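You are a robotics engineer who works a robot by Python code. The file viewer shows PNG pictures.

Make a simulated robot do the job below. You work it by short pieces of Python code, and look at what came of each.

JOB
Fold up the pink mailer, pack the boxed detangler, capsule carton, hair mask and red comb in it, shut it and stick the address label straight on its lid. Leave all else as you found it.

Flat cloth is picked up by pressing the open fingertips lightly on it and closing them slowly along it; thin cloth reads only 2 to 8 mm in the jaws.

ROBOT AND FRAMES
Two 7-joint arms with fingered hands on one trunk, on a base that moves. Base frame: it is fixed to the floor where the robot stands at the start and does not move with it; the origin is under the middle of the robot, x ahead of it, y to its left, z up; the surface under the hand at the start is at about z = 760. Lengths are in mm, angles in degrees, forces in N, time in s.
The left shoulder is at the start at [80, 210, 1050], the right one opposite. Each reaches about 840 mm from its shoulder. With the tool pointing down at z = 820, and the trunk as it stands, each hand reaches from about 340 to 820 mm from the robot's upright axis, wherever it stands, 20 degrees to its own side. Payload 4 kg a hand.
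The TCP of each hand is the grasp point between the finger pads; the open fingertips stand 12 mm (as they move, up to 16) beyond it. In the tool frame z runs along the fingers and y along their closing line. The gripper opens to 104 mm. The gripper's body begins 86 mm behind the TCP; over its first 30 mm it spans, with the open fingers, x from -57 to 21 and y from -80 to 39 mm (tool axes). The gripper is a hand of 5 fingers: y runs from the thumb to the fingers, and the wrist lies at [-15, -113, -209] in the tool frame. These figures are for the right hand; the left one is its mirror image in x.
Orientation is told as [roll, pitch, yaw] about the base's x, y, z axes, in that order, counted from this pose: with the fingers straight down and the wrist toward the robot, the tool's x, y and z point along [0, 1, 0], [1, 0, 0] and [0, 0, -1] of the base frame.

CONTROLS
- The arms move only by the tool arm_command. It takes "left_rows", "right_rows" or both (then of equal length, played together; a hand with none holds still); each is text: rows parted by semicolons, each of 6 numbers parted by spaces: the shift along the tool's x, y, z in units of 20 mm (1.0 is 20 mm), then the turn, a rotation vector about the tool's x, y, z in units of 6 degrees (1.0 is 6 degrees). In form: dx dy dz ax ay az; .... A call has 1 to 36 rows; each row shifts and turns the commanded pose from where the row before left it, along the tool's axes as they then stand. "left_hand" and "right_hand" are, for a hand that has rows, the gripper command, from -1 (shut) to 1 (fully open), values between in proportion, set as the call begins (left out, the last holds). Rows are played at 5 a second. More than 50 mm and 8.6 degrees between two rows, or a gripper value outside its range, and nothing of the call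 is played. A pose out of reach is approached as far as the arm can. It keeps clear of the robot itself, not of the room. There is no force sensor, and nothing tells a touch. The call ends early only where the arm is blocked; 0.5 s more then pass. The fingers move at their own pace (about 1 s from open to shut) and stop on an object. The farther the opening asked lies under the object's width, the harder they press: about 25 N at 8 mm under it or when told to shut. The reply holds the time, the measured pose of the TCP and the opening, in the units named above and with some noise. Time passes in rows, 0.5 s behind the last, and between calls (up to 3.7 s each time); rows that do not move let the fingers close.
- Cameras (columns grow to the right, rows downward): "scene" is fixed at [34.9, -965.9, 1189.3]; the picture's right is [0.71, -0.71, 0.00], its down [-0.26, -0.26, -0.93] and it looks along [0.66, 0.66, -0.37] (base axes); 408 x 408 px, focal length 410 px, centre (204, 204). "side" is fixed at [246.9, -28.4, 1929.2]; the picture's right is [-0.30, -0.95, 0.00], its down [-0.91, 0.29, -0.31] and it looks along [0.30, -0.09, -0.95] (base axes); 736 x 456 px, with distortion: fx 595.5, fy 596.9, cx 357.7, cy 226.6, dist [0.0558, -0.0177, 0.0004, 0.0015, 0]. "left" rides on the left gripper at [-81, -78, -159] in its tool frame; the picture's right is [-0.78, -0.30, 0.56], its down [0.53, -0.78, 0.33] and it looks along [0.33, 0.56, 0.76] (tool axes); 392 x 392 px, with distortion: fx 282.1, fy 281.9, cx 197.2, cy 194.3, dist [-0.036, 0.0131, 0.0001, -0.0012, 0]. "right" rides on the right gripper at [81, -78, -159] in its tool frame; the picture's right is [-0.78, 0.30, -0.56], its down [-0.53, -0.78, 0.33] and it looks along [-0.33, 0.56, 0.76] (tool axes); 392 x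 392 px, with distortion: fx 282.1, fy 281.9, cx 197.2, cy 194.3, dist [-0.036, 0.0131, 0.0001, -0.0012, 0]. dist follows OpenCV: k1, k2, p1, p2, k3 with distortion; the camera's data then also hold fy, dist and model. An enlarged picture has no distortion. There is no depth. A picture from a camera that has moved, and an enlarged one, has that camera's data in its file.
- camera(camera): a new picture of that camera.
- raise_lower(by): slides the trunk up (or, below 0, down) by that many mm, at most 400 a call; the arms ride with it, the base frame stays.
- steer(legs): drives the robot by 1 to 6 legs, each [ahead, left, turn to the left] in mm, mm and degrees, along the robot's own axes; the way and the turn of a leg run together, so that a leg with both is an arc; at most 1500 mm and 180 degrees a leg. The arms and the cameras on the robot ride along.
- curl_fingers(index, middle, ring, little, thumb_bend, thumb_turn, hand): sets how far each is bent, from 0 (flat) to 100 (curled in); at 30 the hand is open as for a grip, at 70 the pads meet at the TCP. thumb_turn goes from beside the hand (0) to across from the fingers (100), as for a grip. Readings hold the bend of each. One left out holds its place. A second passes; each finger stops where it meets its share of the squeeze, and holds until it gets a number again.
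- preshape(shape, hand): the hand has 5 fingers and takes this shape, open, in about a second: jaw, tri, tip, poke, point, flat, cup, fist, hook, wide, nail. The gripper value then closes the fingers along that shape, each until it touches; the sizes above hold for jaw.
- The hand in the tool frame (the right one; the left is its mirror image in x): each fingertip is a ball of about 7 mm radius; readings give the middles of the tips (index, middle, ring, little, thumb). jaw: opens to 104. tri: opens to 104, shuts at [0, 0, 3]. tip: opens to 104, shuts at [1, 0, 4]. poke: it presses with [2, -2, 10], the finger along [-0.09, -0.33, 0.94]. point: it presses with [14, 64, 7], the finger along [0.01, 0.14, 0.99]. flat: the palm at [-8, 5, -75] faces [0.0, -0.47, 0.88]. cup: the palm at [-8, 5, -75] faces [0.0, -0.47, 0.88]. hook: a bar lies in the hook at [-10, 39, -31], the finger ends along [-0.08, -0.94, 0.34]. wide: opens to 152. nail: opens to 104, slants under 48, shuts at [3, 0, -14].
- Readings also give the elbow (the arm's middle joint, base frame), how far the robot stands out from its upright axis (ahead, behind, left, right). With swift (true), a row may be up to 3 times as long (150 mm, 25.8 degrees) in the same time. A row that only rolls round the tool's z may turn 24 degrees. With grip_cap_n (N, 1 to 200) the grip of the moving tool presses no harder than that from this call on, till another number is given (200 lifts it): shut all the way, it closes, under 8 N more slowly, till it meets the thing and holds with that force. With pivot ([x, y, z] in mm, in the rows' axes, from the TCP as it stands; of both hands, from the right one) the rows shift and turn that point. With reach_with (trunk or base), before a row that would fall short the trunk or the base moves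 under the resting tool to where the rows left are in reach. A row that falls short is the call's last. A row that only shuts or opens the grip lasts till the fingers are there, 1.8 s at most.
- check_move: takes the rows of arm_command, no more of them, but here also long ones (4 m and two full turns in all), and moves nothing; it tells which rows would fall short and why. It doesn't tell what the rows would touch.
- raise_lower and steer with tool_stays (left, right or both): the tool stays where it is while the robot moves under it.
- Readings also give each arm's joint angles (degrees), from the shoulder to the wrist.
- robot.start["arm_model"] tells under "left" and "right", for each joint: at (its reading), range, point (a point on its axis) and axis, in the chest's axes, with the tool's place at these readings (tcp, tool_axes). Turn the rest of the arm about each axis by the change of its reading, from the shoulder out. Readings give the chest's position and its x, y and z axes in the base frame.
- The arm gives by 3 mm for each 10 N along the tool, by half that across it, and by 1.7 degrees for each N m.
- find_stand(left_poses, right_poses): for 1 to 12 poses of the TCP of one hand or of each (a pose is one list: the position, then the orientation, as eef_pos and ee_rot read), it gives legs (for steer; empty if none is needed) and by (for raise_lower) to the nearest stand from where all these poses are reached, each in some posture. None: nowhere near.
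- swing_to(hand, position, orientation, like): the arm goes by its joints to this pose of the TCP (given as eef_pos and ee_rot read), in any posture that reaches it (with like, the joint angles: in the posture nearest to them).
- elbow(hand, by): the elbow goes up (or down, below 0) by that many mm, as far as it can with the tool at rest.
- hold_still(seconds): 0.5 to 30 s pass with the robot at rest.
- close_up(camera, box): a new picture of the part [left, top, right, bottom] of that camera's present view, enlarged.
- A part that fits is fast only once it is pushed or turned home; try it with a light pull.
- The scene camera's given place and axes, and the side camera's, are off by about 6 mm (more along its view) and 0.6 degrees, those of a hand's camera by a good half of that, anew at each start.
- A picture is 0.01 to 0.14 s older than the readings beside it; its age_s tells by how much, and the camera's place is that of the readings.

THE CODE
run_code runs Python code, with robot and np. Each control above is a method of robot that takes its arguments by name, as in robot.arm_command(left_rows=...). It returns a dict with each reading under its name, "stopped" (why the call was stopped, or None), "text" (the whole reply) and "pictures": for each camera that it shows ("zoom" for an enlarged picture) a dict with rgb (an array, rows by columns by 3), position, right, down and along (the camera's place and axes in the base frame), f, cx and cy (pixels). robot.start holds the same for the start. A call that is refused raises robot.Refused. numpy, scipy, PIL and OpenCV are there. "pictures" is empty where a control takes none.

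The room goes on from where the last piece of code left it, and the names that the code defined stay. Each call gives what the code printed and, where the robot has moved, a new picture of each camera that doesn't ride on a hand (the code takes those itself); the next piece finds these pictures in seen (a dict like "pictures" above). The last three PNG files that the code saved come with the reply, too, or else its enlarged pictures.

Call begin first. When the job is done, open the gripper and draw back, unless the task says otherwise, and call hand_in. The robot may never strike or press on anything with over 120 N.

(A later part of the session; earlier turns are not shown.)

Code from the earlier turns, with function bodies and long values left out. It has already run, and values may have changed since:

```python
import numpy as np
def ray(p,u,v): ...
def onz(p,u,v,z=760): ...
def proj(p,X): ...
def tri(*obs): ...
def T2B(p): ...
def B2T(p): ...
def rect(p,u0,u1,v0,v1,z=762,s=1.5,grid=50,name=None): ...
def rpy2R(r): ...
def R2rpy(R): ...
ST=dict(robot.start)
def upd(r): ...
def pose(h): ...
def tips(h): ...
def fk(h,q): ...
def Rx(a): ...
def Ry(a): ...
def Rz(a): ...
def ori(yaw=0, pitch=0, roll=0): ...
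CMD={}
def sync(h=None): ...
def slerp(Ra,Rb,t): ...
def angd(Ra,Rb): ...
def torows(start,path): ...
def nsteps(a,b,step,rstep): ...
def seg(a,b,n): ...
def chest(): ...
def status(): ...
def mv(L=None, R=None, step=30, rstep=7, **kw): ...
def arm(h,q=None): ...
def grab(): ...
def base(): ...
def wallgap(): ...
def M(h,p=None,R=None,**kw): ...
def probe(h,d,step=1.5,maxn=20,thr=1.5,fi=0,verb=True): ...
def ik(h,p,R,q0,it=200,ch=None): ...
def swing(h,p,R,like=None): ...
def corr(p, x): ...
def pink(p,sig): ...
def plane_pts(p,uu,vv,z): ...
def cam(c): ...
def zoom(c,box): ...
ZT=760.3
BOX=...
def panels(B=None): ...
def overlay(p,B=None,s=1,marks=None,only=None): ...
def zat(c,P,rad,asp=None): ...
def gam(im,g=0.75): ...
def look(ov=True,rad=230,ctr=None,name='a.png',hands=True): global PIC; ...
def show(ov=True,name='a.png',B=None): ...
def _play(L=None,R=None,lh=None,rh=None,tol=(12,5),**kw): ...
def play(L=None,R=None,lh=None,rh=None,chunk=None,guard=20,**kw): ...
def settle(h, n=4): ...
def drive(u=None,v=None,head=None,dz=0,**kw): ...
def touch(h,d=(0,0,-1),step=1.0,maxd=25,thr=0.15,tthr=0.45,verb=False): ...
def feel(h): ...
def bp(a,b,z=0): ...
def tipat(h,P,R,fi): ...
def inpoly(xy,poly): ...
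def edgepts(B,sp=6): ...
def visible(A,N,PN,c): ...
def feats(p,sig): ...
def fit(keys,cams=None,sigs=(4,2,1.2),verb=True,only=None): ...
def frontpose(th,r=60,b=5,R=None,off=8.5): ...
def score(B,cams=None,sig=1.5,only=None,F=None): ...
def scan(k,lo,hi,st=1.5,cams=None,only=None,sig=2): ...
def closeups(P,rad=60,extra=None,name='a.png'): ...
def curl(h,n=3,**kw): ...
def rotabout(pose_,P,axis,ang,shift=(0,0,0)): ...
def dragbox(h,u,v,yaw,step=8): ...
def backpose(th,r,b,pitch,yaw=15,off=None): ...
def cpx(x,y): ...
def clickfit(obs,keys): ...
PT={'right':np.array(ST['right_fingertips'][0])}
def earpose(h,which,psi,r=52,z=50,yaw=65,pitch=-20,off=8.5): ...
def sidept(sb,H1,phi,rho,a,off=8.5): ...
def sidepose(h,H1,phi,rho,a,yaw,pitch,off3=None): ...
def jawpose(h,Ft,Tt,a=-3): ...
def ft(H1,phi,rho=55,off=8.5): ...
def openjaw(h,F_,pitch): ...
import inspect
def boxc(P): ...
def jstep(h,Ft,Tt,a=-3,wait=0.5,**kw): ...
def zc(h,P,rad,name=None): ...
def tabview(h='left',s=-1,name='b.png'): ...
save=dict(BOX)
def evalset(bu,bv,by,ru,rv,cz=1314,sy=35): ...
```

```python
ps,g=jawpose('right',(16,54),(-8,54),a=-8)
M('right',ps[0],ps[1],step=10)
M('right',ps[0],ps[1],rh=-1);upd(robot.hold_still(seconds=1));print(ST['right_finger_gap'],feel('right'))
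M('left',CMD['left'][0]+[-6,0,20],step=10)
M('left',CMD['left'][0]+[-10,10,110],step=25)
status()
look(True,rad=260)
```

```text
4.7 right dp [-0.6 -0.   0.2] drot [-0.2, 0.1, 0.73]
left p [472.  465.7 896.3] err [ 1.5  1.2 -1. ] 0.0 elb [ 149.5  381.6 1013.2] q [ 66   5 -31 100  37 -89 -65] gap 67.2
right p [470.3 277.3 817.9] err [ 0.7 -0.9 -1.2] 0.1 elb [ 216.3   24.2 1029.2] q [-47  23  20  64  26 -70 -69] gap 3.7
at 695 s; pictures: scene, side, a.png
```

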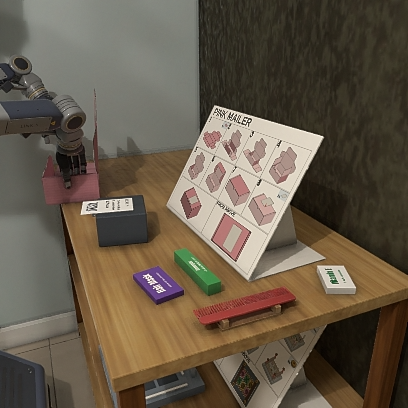

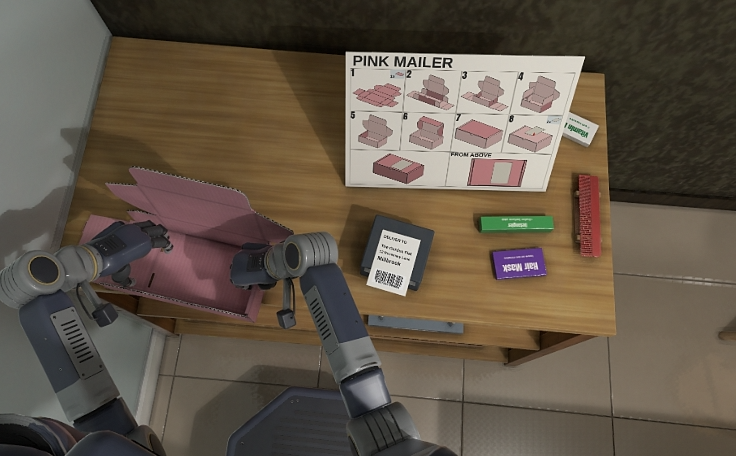

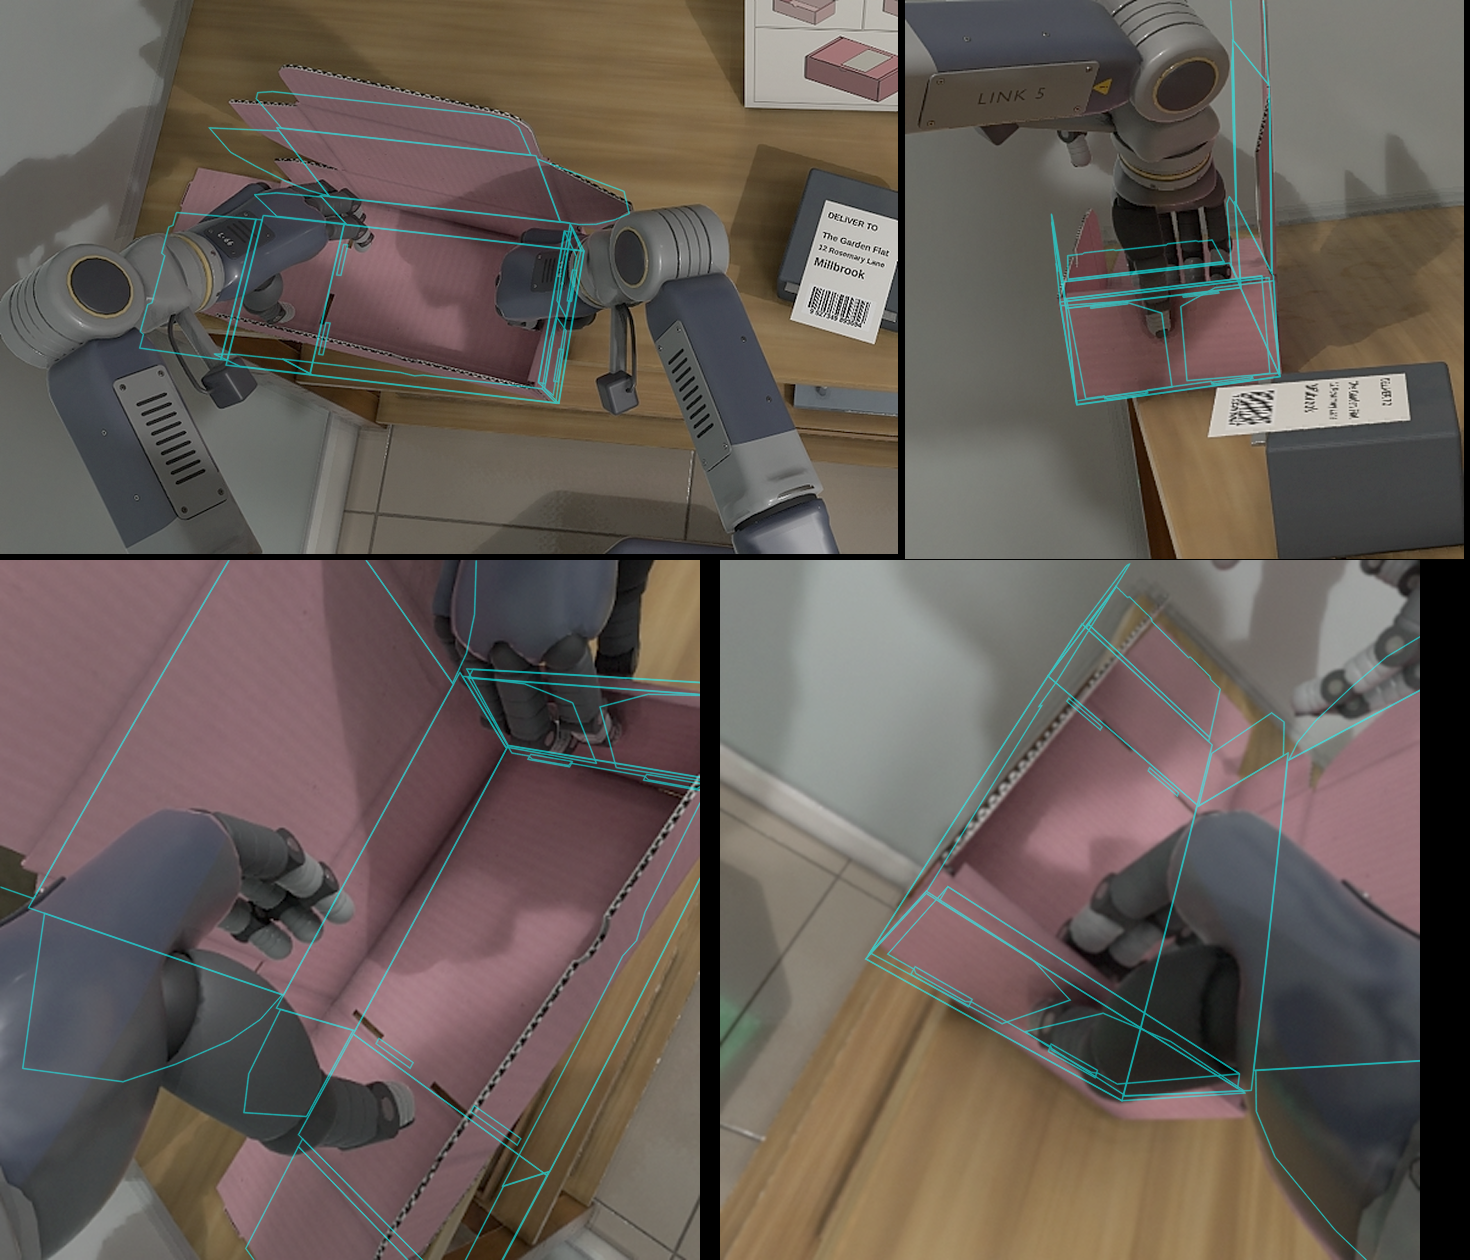

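```python
BOX.update(yaw=-8,u=BOX['u']+15,v=BOX['v']-1)
fit(['u','v','yaw'])
fit(['u','v','yaw','R','F','B','lid','roll'],sigs=(2,1.2))
show(True)
print(ST['right_fingertips'])
```

```text
{'u': 493.3, 'v': 388.1, 'yaw': -7.5} score 1224
{'u': 493.4, 'v': 388.2, 'yaw': -7.6, 'R': 90.2, 'F': 89.9, 'B': 88.0, 'lid': -2.2, 'roll': -0.2} score 1294
[[5.1, 11.1, 4.3], [-10.5, 9.6, 2.9], [-27.2, 8.8, -0.3], [-42.7, 6.2, -12.5], [1.6, -8.6, 1.6]]
at 695 s; pictures: a.png
```

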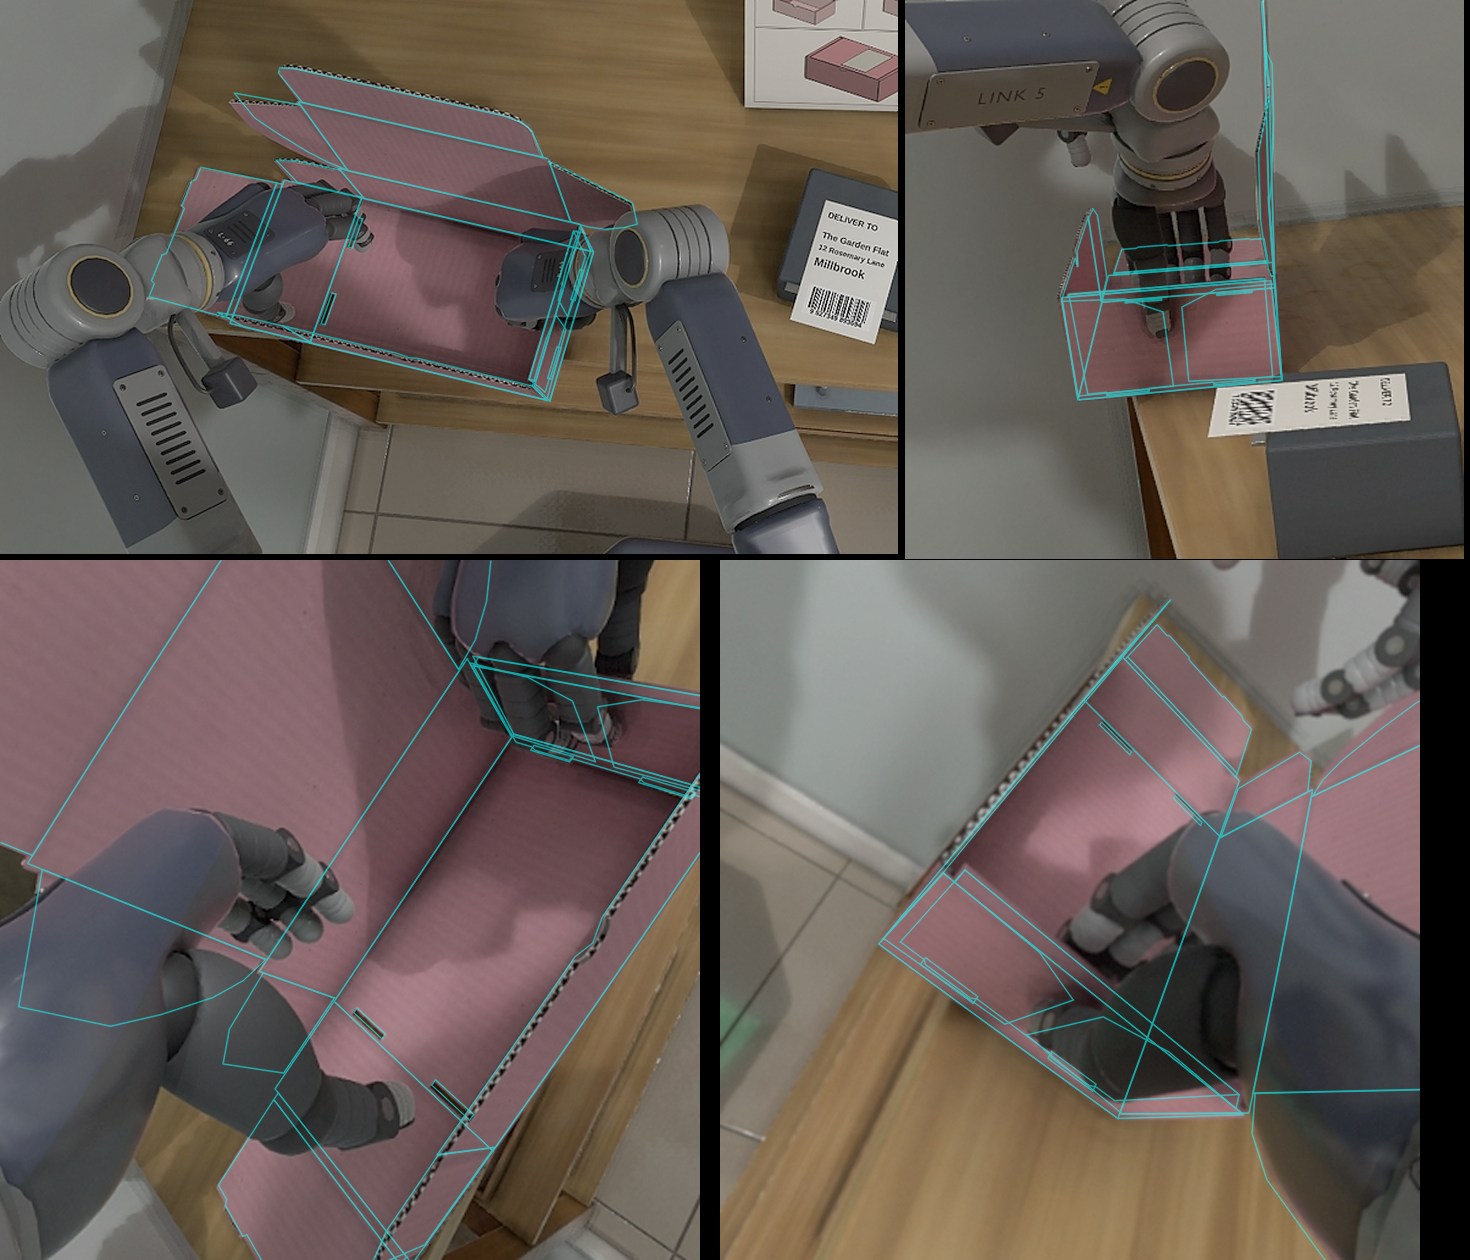

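```python
M('left',[370,470,930],ori(-35,-10),step=30)
def boxmove(h,tgt,frac=1,dz=0,step=12,rstep=2.5):
    c0=np.array([BOX['u'],BOX['v'],ZT]);d=(np.array(tgt,float)-[BOX['u'],BOX['v'],BOX['yaw']])*frac
    n=int(max(np.linalg.norm(d[:2])/step,abs(d[2])/rstep))+1
    P=[rotabout(CMD[h],c0,[0,0,1],d[2]*i/n,[d[0]*i/n,d[1]*i/n,dz*min(1,2*i/n)]) for i in range(1,n+1)]
    play(**{'L' if h=='left' else 'R':P})
    BOX['u']+=d[0];BOX['v']+=d[1];BOX['yaw']+=d[2]
boxmove('right',(535,262,22),0.55)
status()
look(True,rad=260);fit(['u','v','yaw']);show()
```

```text
left p [369.9 470.2 929.3] err [-0.1  0.2 -0.7] 0.1 elb [ 131.3  332.5 1017.7] q [  70   -4  -24  118   26 -107  -71] gap 67.2
right p [524.4 207.  818.7] err [ 0.2  0.5 -0.4] 0.2 elb [ 275.6   28.3 1052.1] q [-30  33  19  50  27 -84 -96] gap 3.4
{'u': 517.6, 'v': 319.8, 'yaw': 8.5} score 1230
at 699 s; pictures: scene, side, a.png
```

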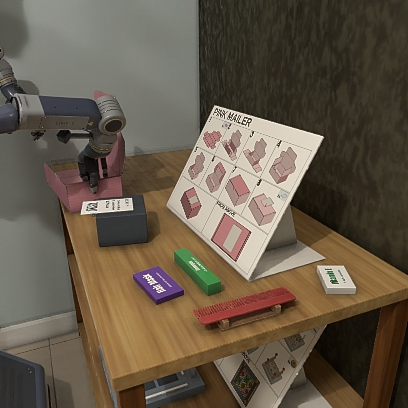

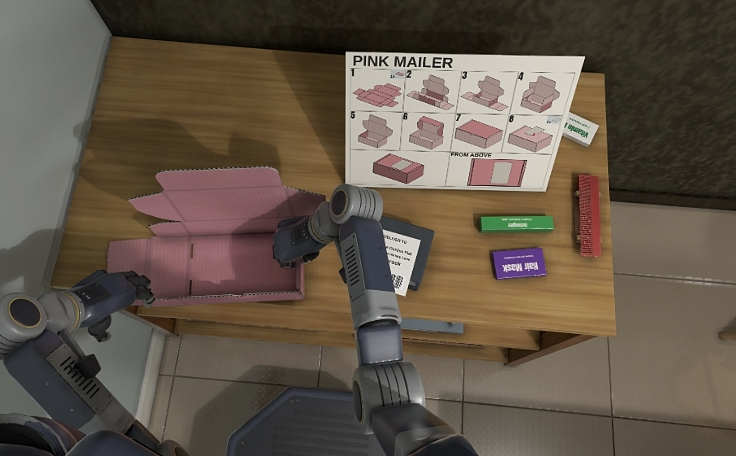

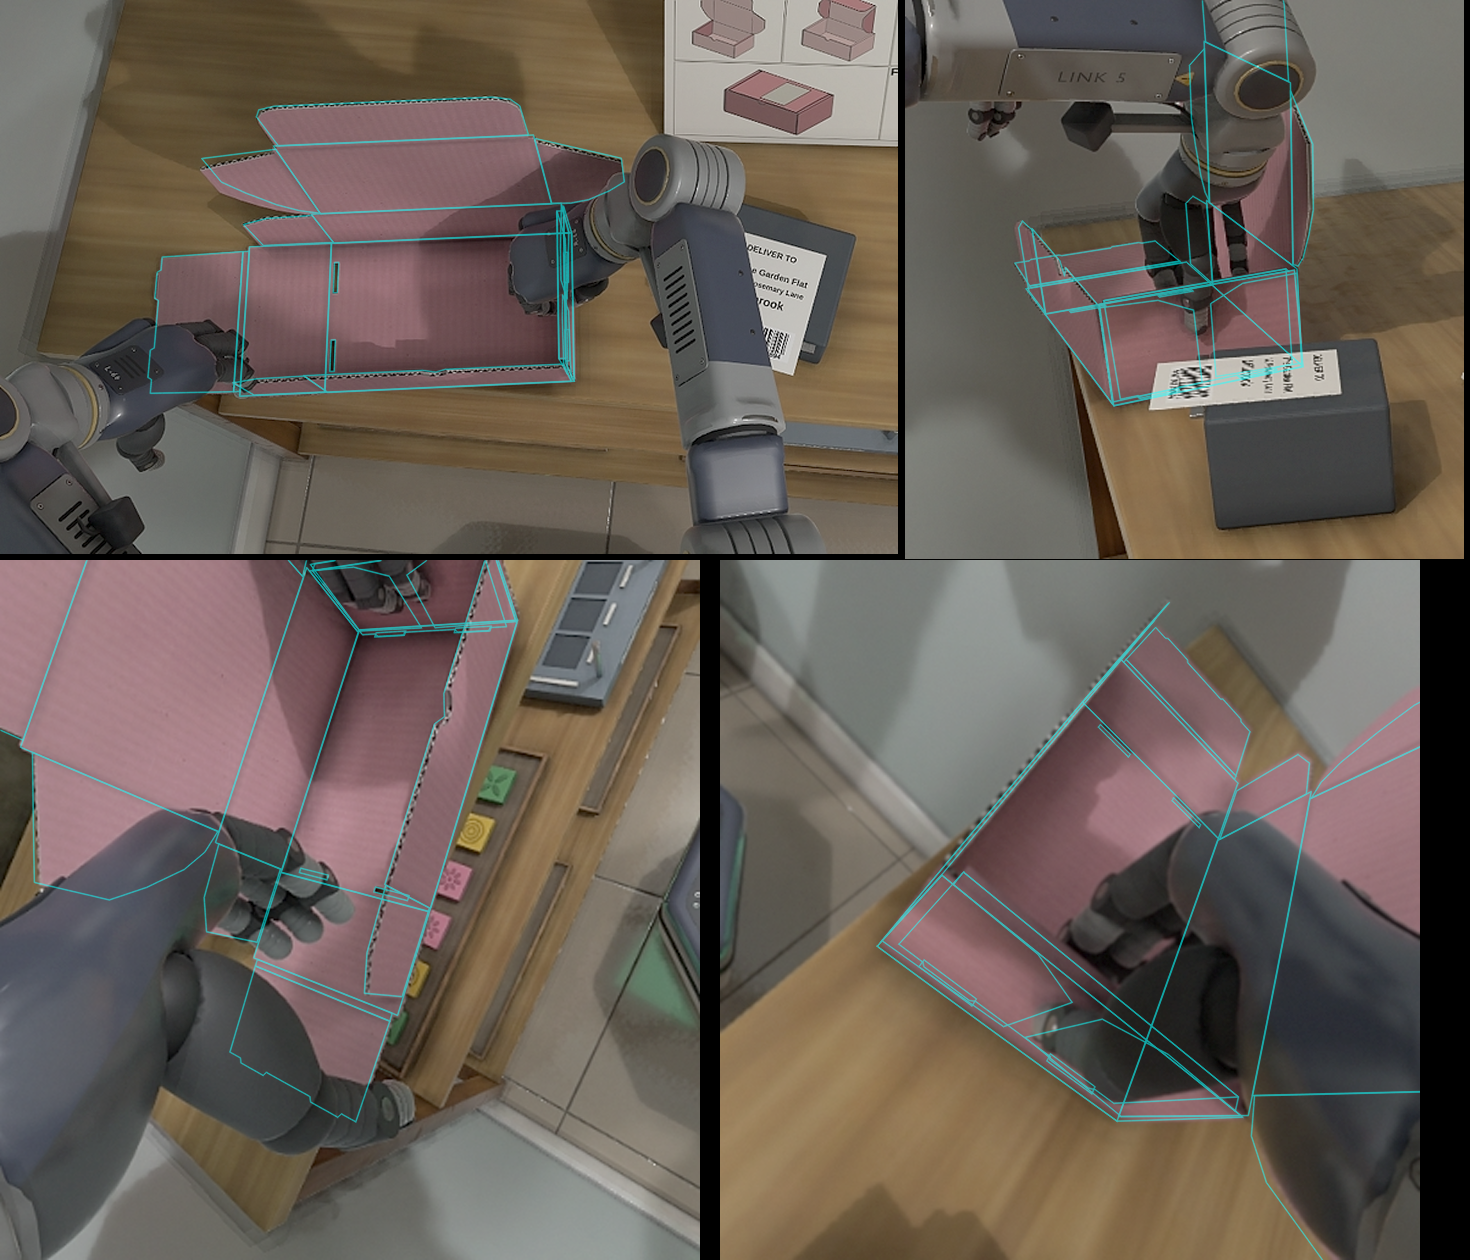

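```python
p=cam('side')
for px in [(378,214),(360,273),(434,230),(418,290)]: print(px,onz(p,px,845))
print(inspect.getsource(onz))
```

```text
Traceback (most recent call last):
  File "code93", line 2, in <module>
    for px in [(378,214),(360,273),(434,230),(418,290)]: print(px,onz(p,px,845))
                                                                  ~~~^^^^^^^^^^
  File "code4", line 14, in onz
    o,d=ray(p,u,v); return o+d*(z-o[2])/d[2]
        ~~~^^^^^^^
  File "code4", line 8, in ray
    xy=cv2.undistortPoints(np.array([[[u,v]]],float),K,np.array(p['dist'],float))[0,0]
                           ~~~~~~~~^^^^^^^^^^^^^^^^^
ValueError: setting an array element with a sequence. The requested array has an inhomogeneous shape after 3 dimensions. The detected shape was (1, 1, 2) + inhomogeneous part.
at 699 s; pictures: none, as the robot has not moved
```

```python
for px in [(378,214),(360,273),(434,230),(418,290)]: print(px,B2T(onz(p,px[0],px[1],845)))
```

```text
(378, 214) [626.4  62.5 845. ]
(360, 273) [505.9  85.5 845. ]
(434, 230) [605.  -47.7 845. ]
(418, 290) [484.9 -25.2 845. ]
at 699 s; pictures: none, as the robot has not moved
```

```python
boxmove('right',(535,260,22),1)
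print(feel('right'))
M('right',CMD['right'][0],CMD['right'][1],rh=-0.4);upd(robot.hold_still(seconds=0.6))
M('right',CMD['right'][0]+[-3,0,65],step=15)
status()
look(True,rad=260);fit(['u','v','yaw']);show()
```

```text
right dp [-0.5 -0.2 -1. ] drot [-0.06, 0.31, -0.08]
left p [369.8 470.1 929.4] err [-0.2  0.1 -0.6] 0.1 elb [ 131.3  332.5 1017.7] q [  70   -4  -24  118   26 -107  -71] gap 67.2
right p [564.5 153.1 883.1] err [-0.4  1.7 -1. ] 0.4 elb [ 334.7   17.5 1084.8] q [ -20   44   15   45   25 -101 -107] gap 31.2
{'u': 537.1, 'v': 260.2, 'yaw': 21.3} score 1408
at 704 s; pictures: scene, side, a.png
```

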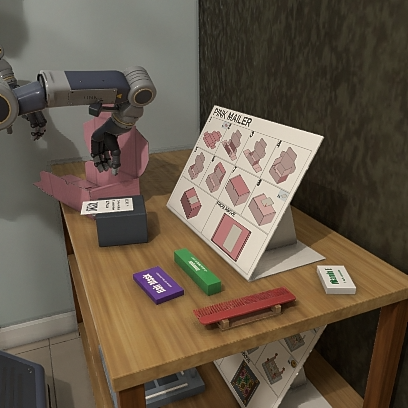

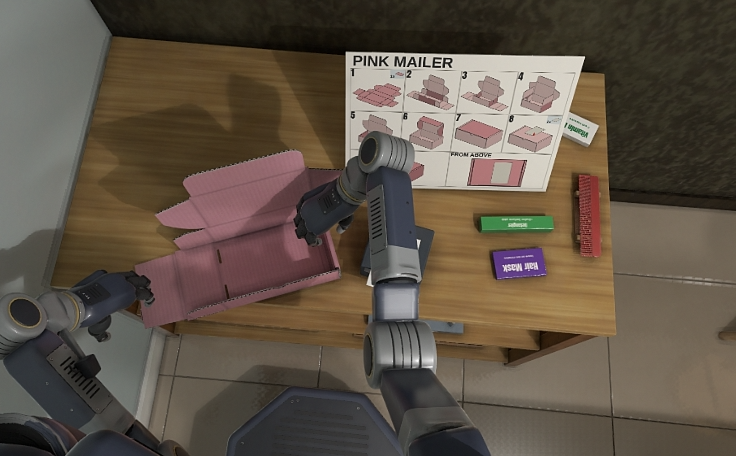

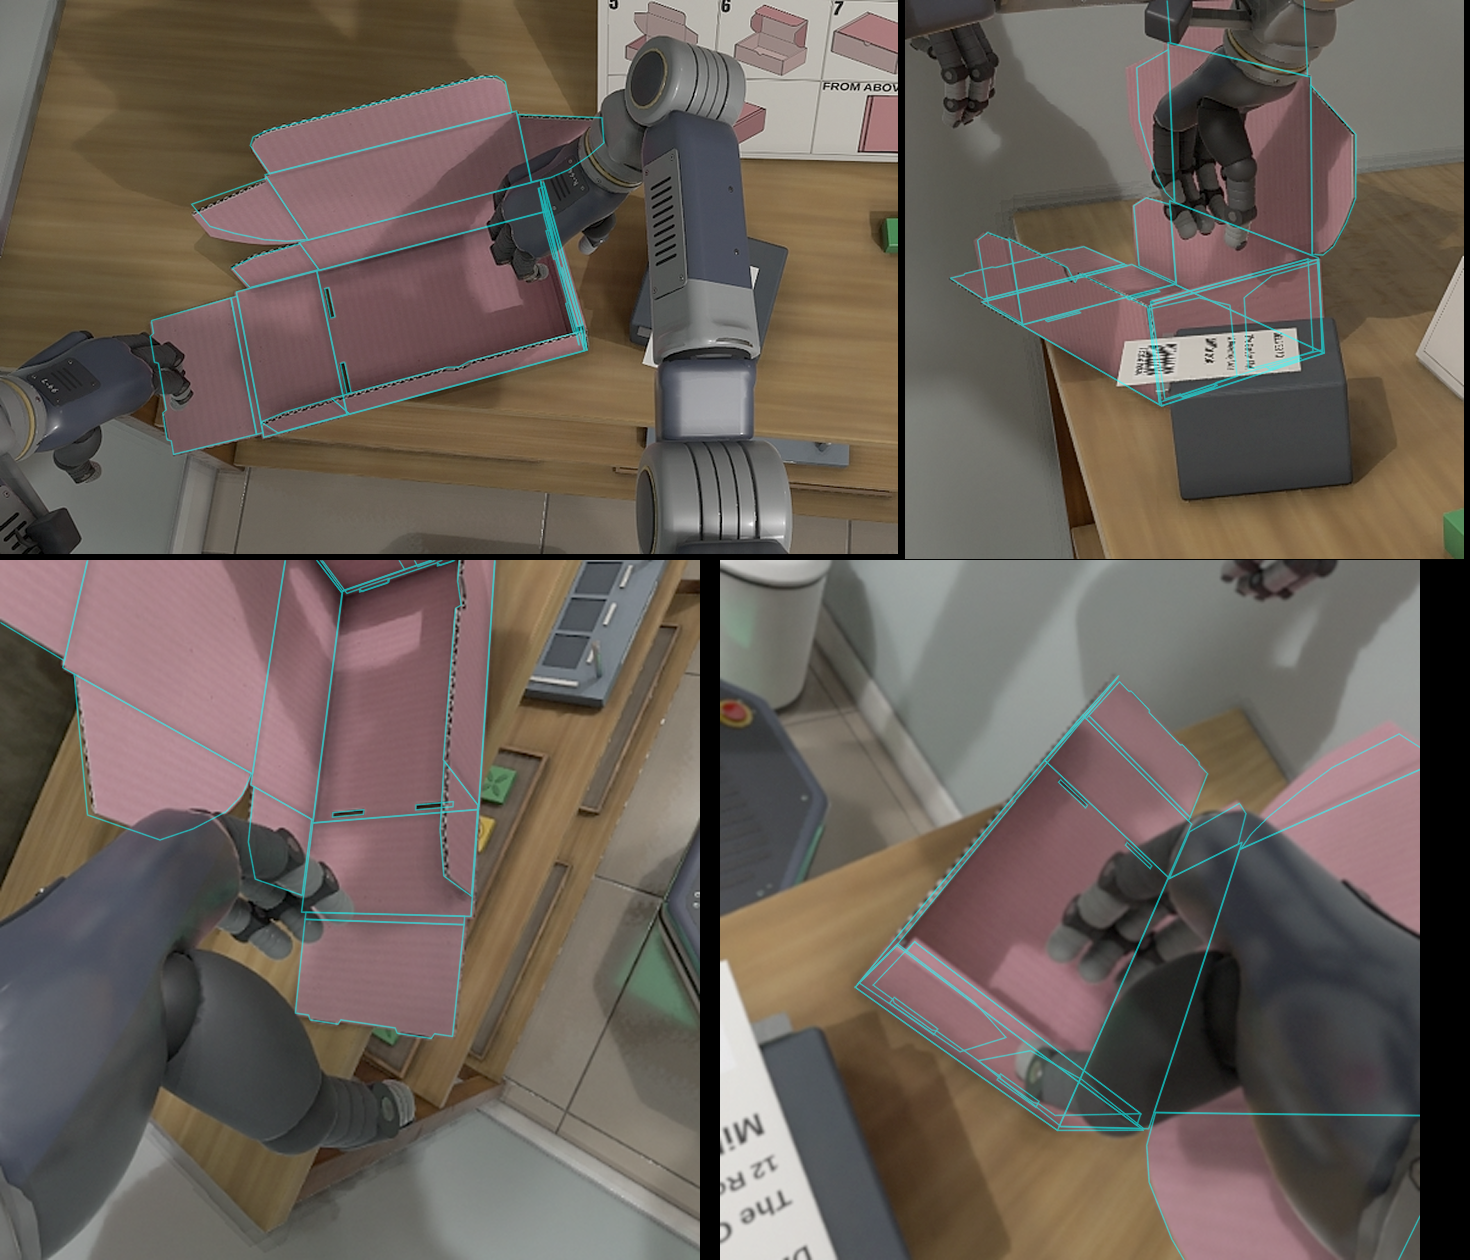

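```python
Rh=ori(BOX['yaw']+35,0)
M('right',bp(-12,-60,128),ori(BOX['yaw']+70,0),step=20,rh=0.3)
M('right',bp(-6,-42,125),Rh,step=20)
upd(robot.hold_still(seconds=0.5))
curl('right',4,little=88)
M('right',bp(-6,-42,24),Rh,step=20)
print(feel('right'))
M('right',bp(-6,-42,15),Rh,step=4);print(feel('right'))
M('right',bp(-6,-42,7),Rh,step=3);print(feel('right'))
upd(robot.preshape(shape='point',hand='left'));upd(robot.hold_still(seconds=0.7))
curl('left',5,index=0)
look(True,rad=260);fit(['u','v','yaw']);show()
```

```text
right [44.0, 44.0, 44.0, 88.0, 46.0, 99.0] [[5.9, 40.4, 3.8], [-10.6, 39.7, 4.0], [-27.1, 41.4, 0.5], [-31.8, -14.8, -44.7], [0.4, -42.2, 3.3]]
right dp [ 0.4 -0.2  0.7] drot [-0.06, 0.28, 0.27]
right dp [-0.7 -1.5  0.1] drot [-0.03, 0.14, 0.17]
right dp [1.4 0.5 6.9] drot [0.44, -0.06, 0.07]
left [1.0, 100.0, 100.0, 100.0, 98.0, 87.0] [[-12.6, 95.3, -25.1], [10.3, -6.7, -57.9], [23.6, -10.1, -63.4], [37.4, -9.8, -67.3], [-18.5, 31.3, -26.8]]
{'u': 537.1, 'v': 260.1, 'yaw': 21.4} score 1160
at 722 s; pictures: scene, side, a.png
```

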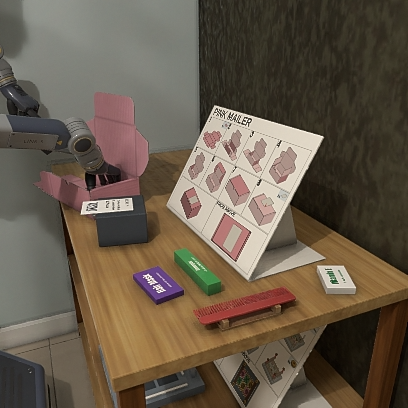

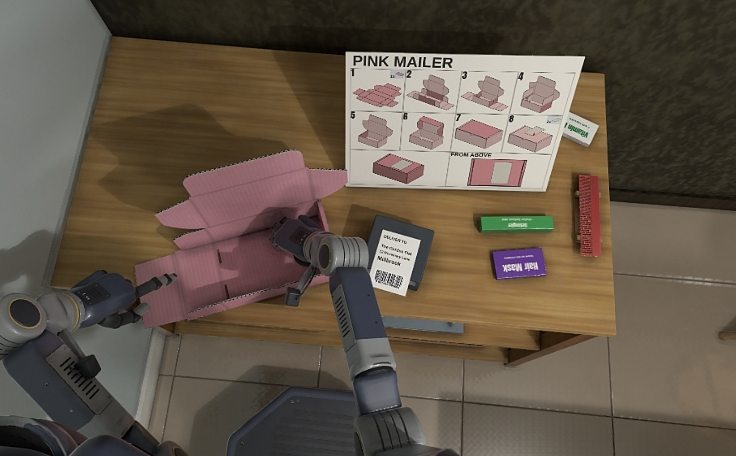

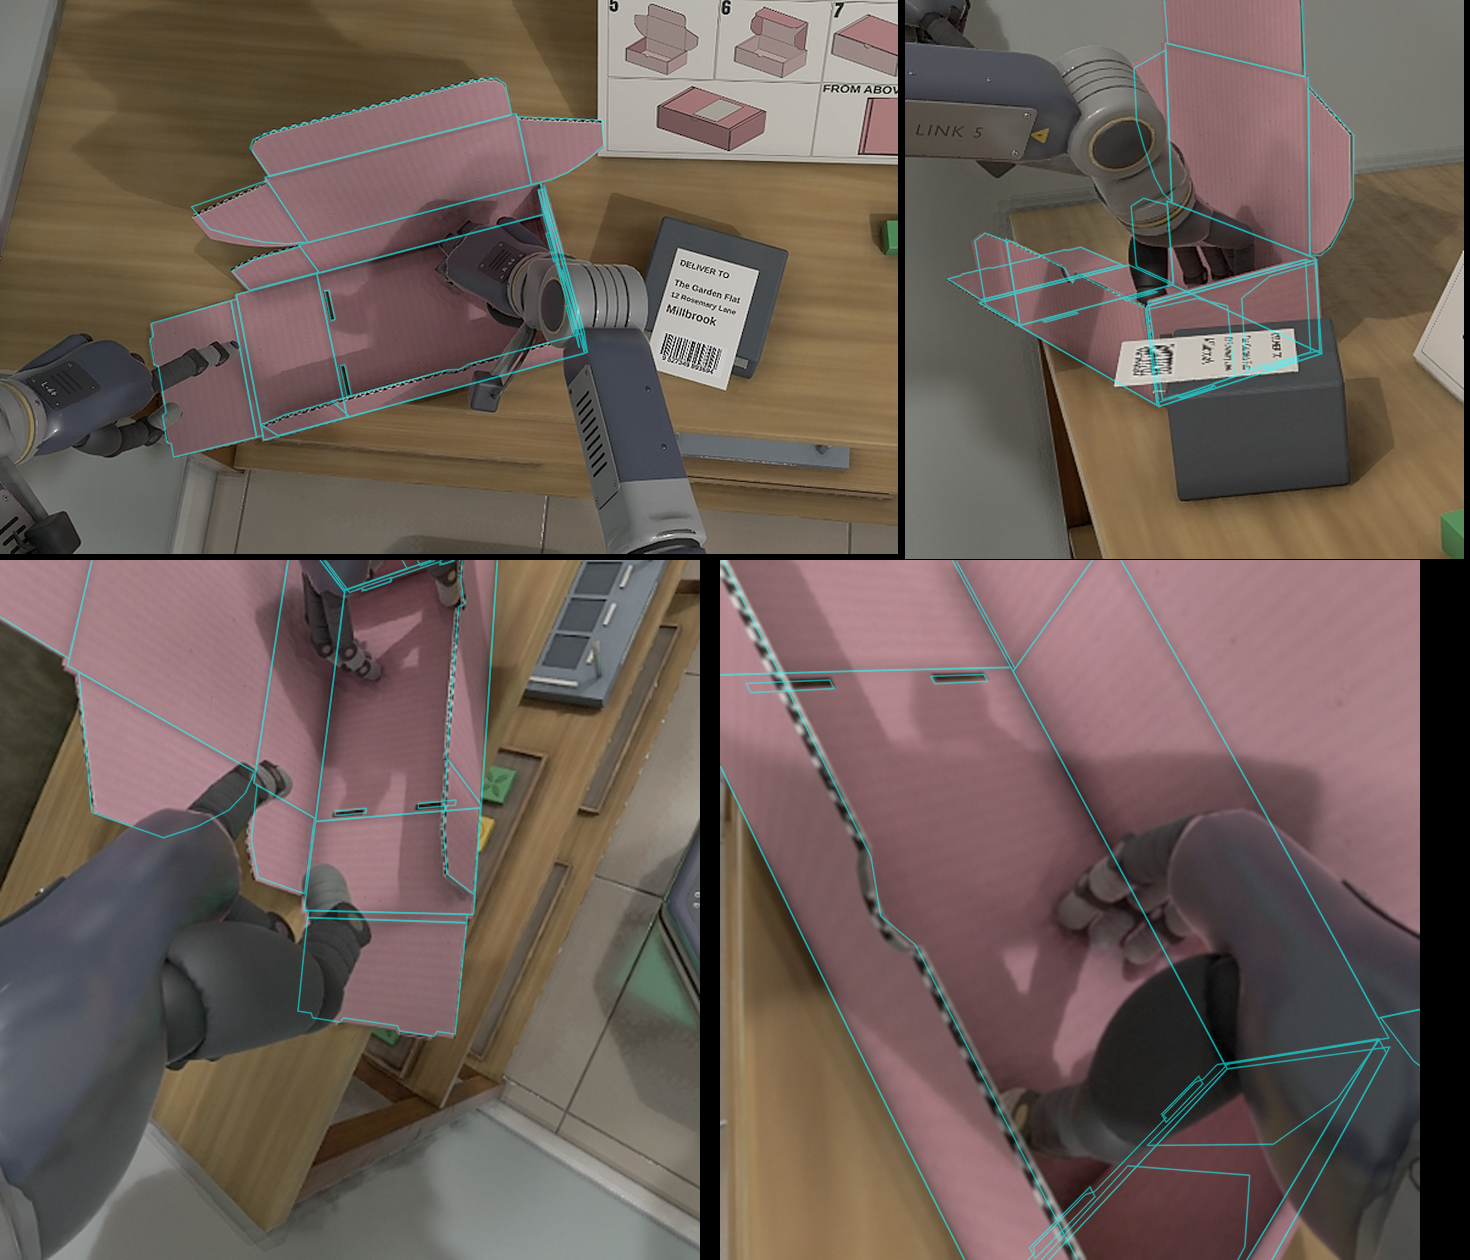

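```python
curl('left',2,index=0)
PT['left']=np.array(ST['left_fingertips'][0]);print(PT)
mv(L=earpose('left','FL',-12,z=120,yaw=60));status();print(settle('left'),wallgap())
mv(L=earpose('left','FL',-12,yaw=60,z=47),step=15)
play(L=[earpose('left','FL',t,yaw=60,z=47) for t in range(-6,91,6)]);print(feel('left'),feel('right'))
BOX['FL']=88
look(rad=200,ctr=bp(0,60,50));show()
```

```text
left [1.0, 100.0, 100.0, 100.0, 98.0, 87.0] [[-12.6, 95.3, -25.1], [10.3, -6.7, -57.9], [23.6, -10.1, -63.4], [37.4, -9.8, -67.3], [-18.5, 31.3, -26.8]]
{'right': array([ 12.5,  98.5, -27. ]), 'left': array([-12.6,  95.3, -25.1])}
left p [323.5 449.3 888.5] err [-0.4  0.6 -0.8] 0.4 elb [ 106.1  280.8 1030.5] q [  66  -16  -23  119   11 -102  -79] gap 50.6
right p [548.4 220.4 773.3] err [1.6 1.5 6. ] 0.6 elb [ 215.2   16.4 1028.9] q [-43  22  27  58  19 -50 -50] gap 67.6
[-0.3  0.8 -1.4] 165.75165722113923
left dp [ 2.6 -0.8  1.6] drot [0.15, -0.12, 0.36] right dp [1.8 1.6 6. ] drot [0.55, -0.25, -0.03]
at 732 s; pictures: scene, side, a.png
```

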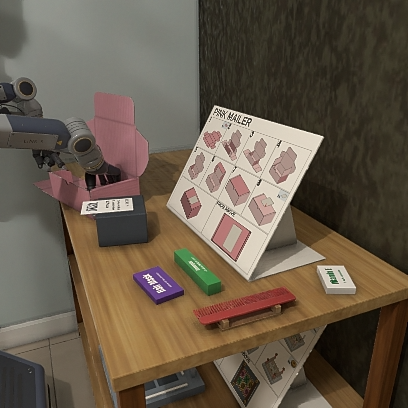

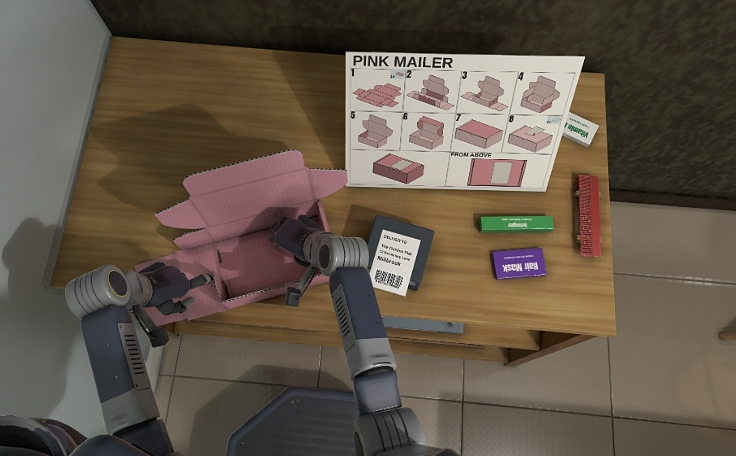

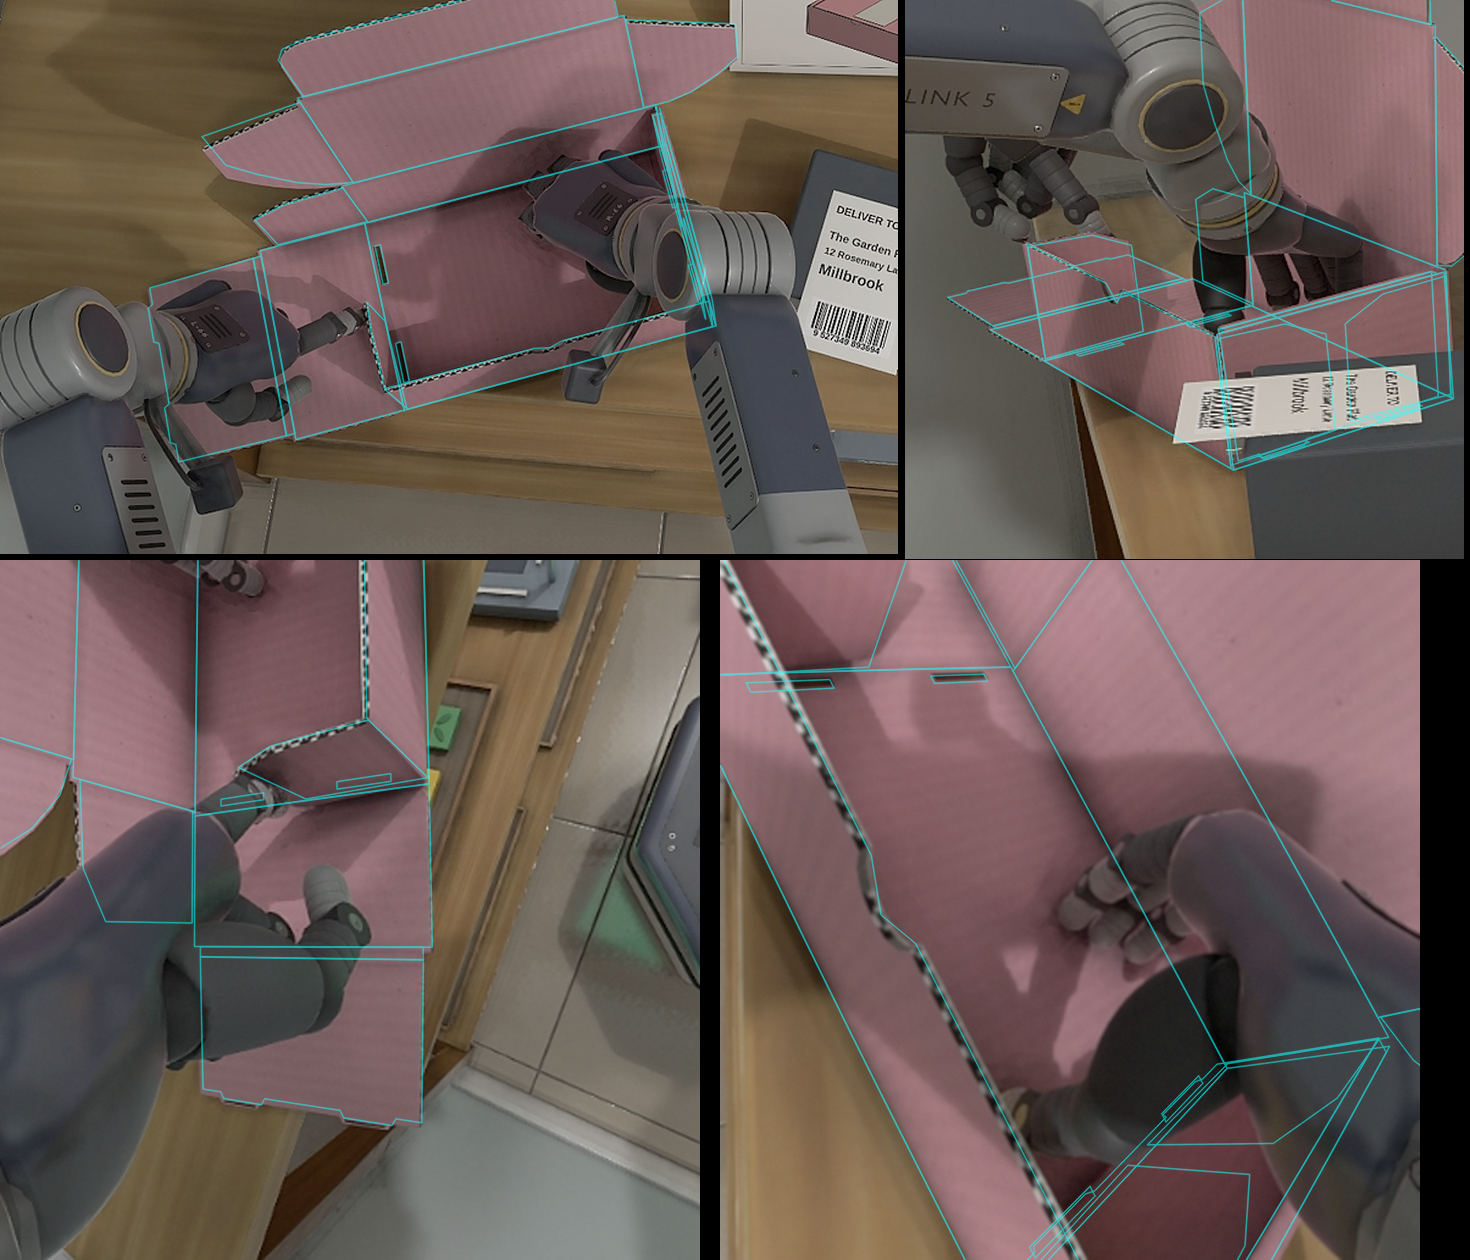

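```python
play(L=[earpose('left','FL',t,yaw=60,z=45) for t in range(96,139,6)]);print(feel('left'))
BOX['FL']=134
look(rad=200,ctr=bp(0,60,50),name='b.png');scan('FL',110,150,cams=['side','right','left']);show(name='b.png')
mv(L=earpose('left','FL',110,yaw=60,z=45,r=54),step=10)
mv(L=earpose('left','FL',75,yaw=60,z=45,r=55),step=10)
mv(L=(CMD['left'][0]+Rz(BOX['yaw'])@[0,40,10],None))
BOX['FL']=90
look(rad=200,ctr=bp(0,60,50));scan('FL',70,115,cams=['side','right','left']);fit(['B','lid','lidL','F','FL','BL'],sigs=(3,1.5));show()
```

```text
left dp [ 3.1 -0.7  0.4] drot [0.28, -0.1, 0.62]
FL [(141.5, 66), (122.0, 49), (110.0, 44)]
FL [(94.0, 62), (71.5, 39)]
{'B': 87.0, 'lid': -0.2, 'lidL': 3.2, 'F': 88.1, 'FL': 93.2, 'BL': 0.7} score 1103
at 739 s; pictures: scene, side, b.png, a.png
```

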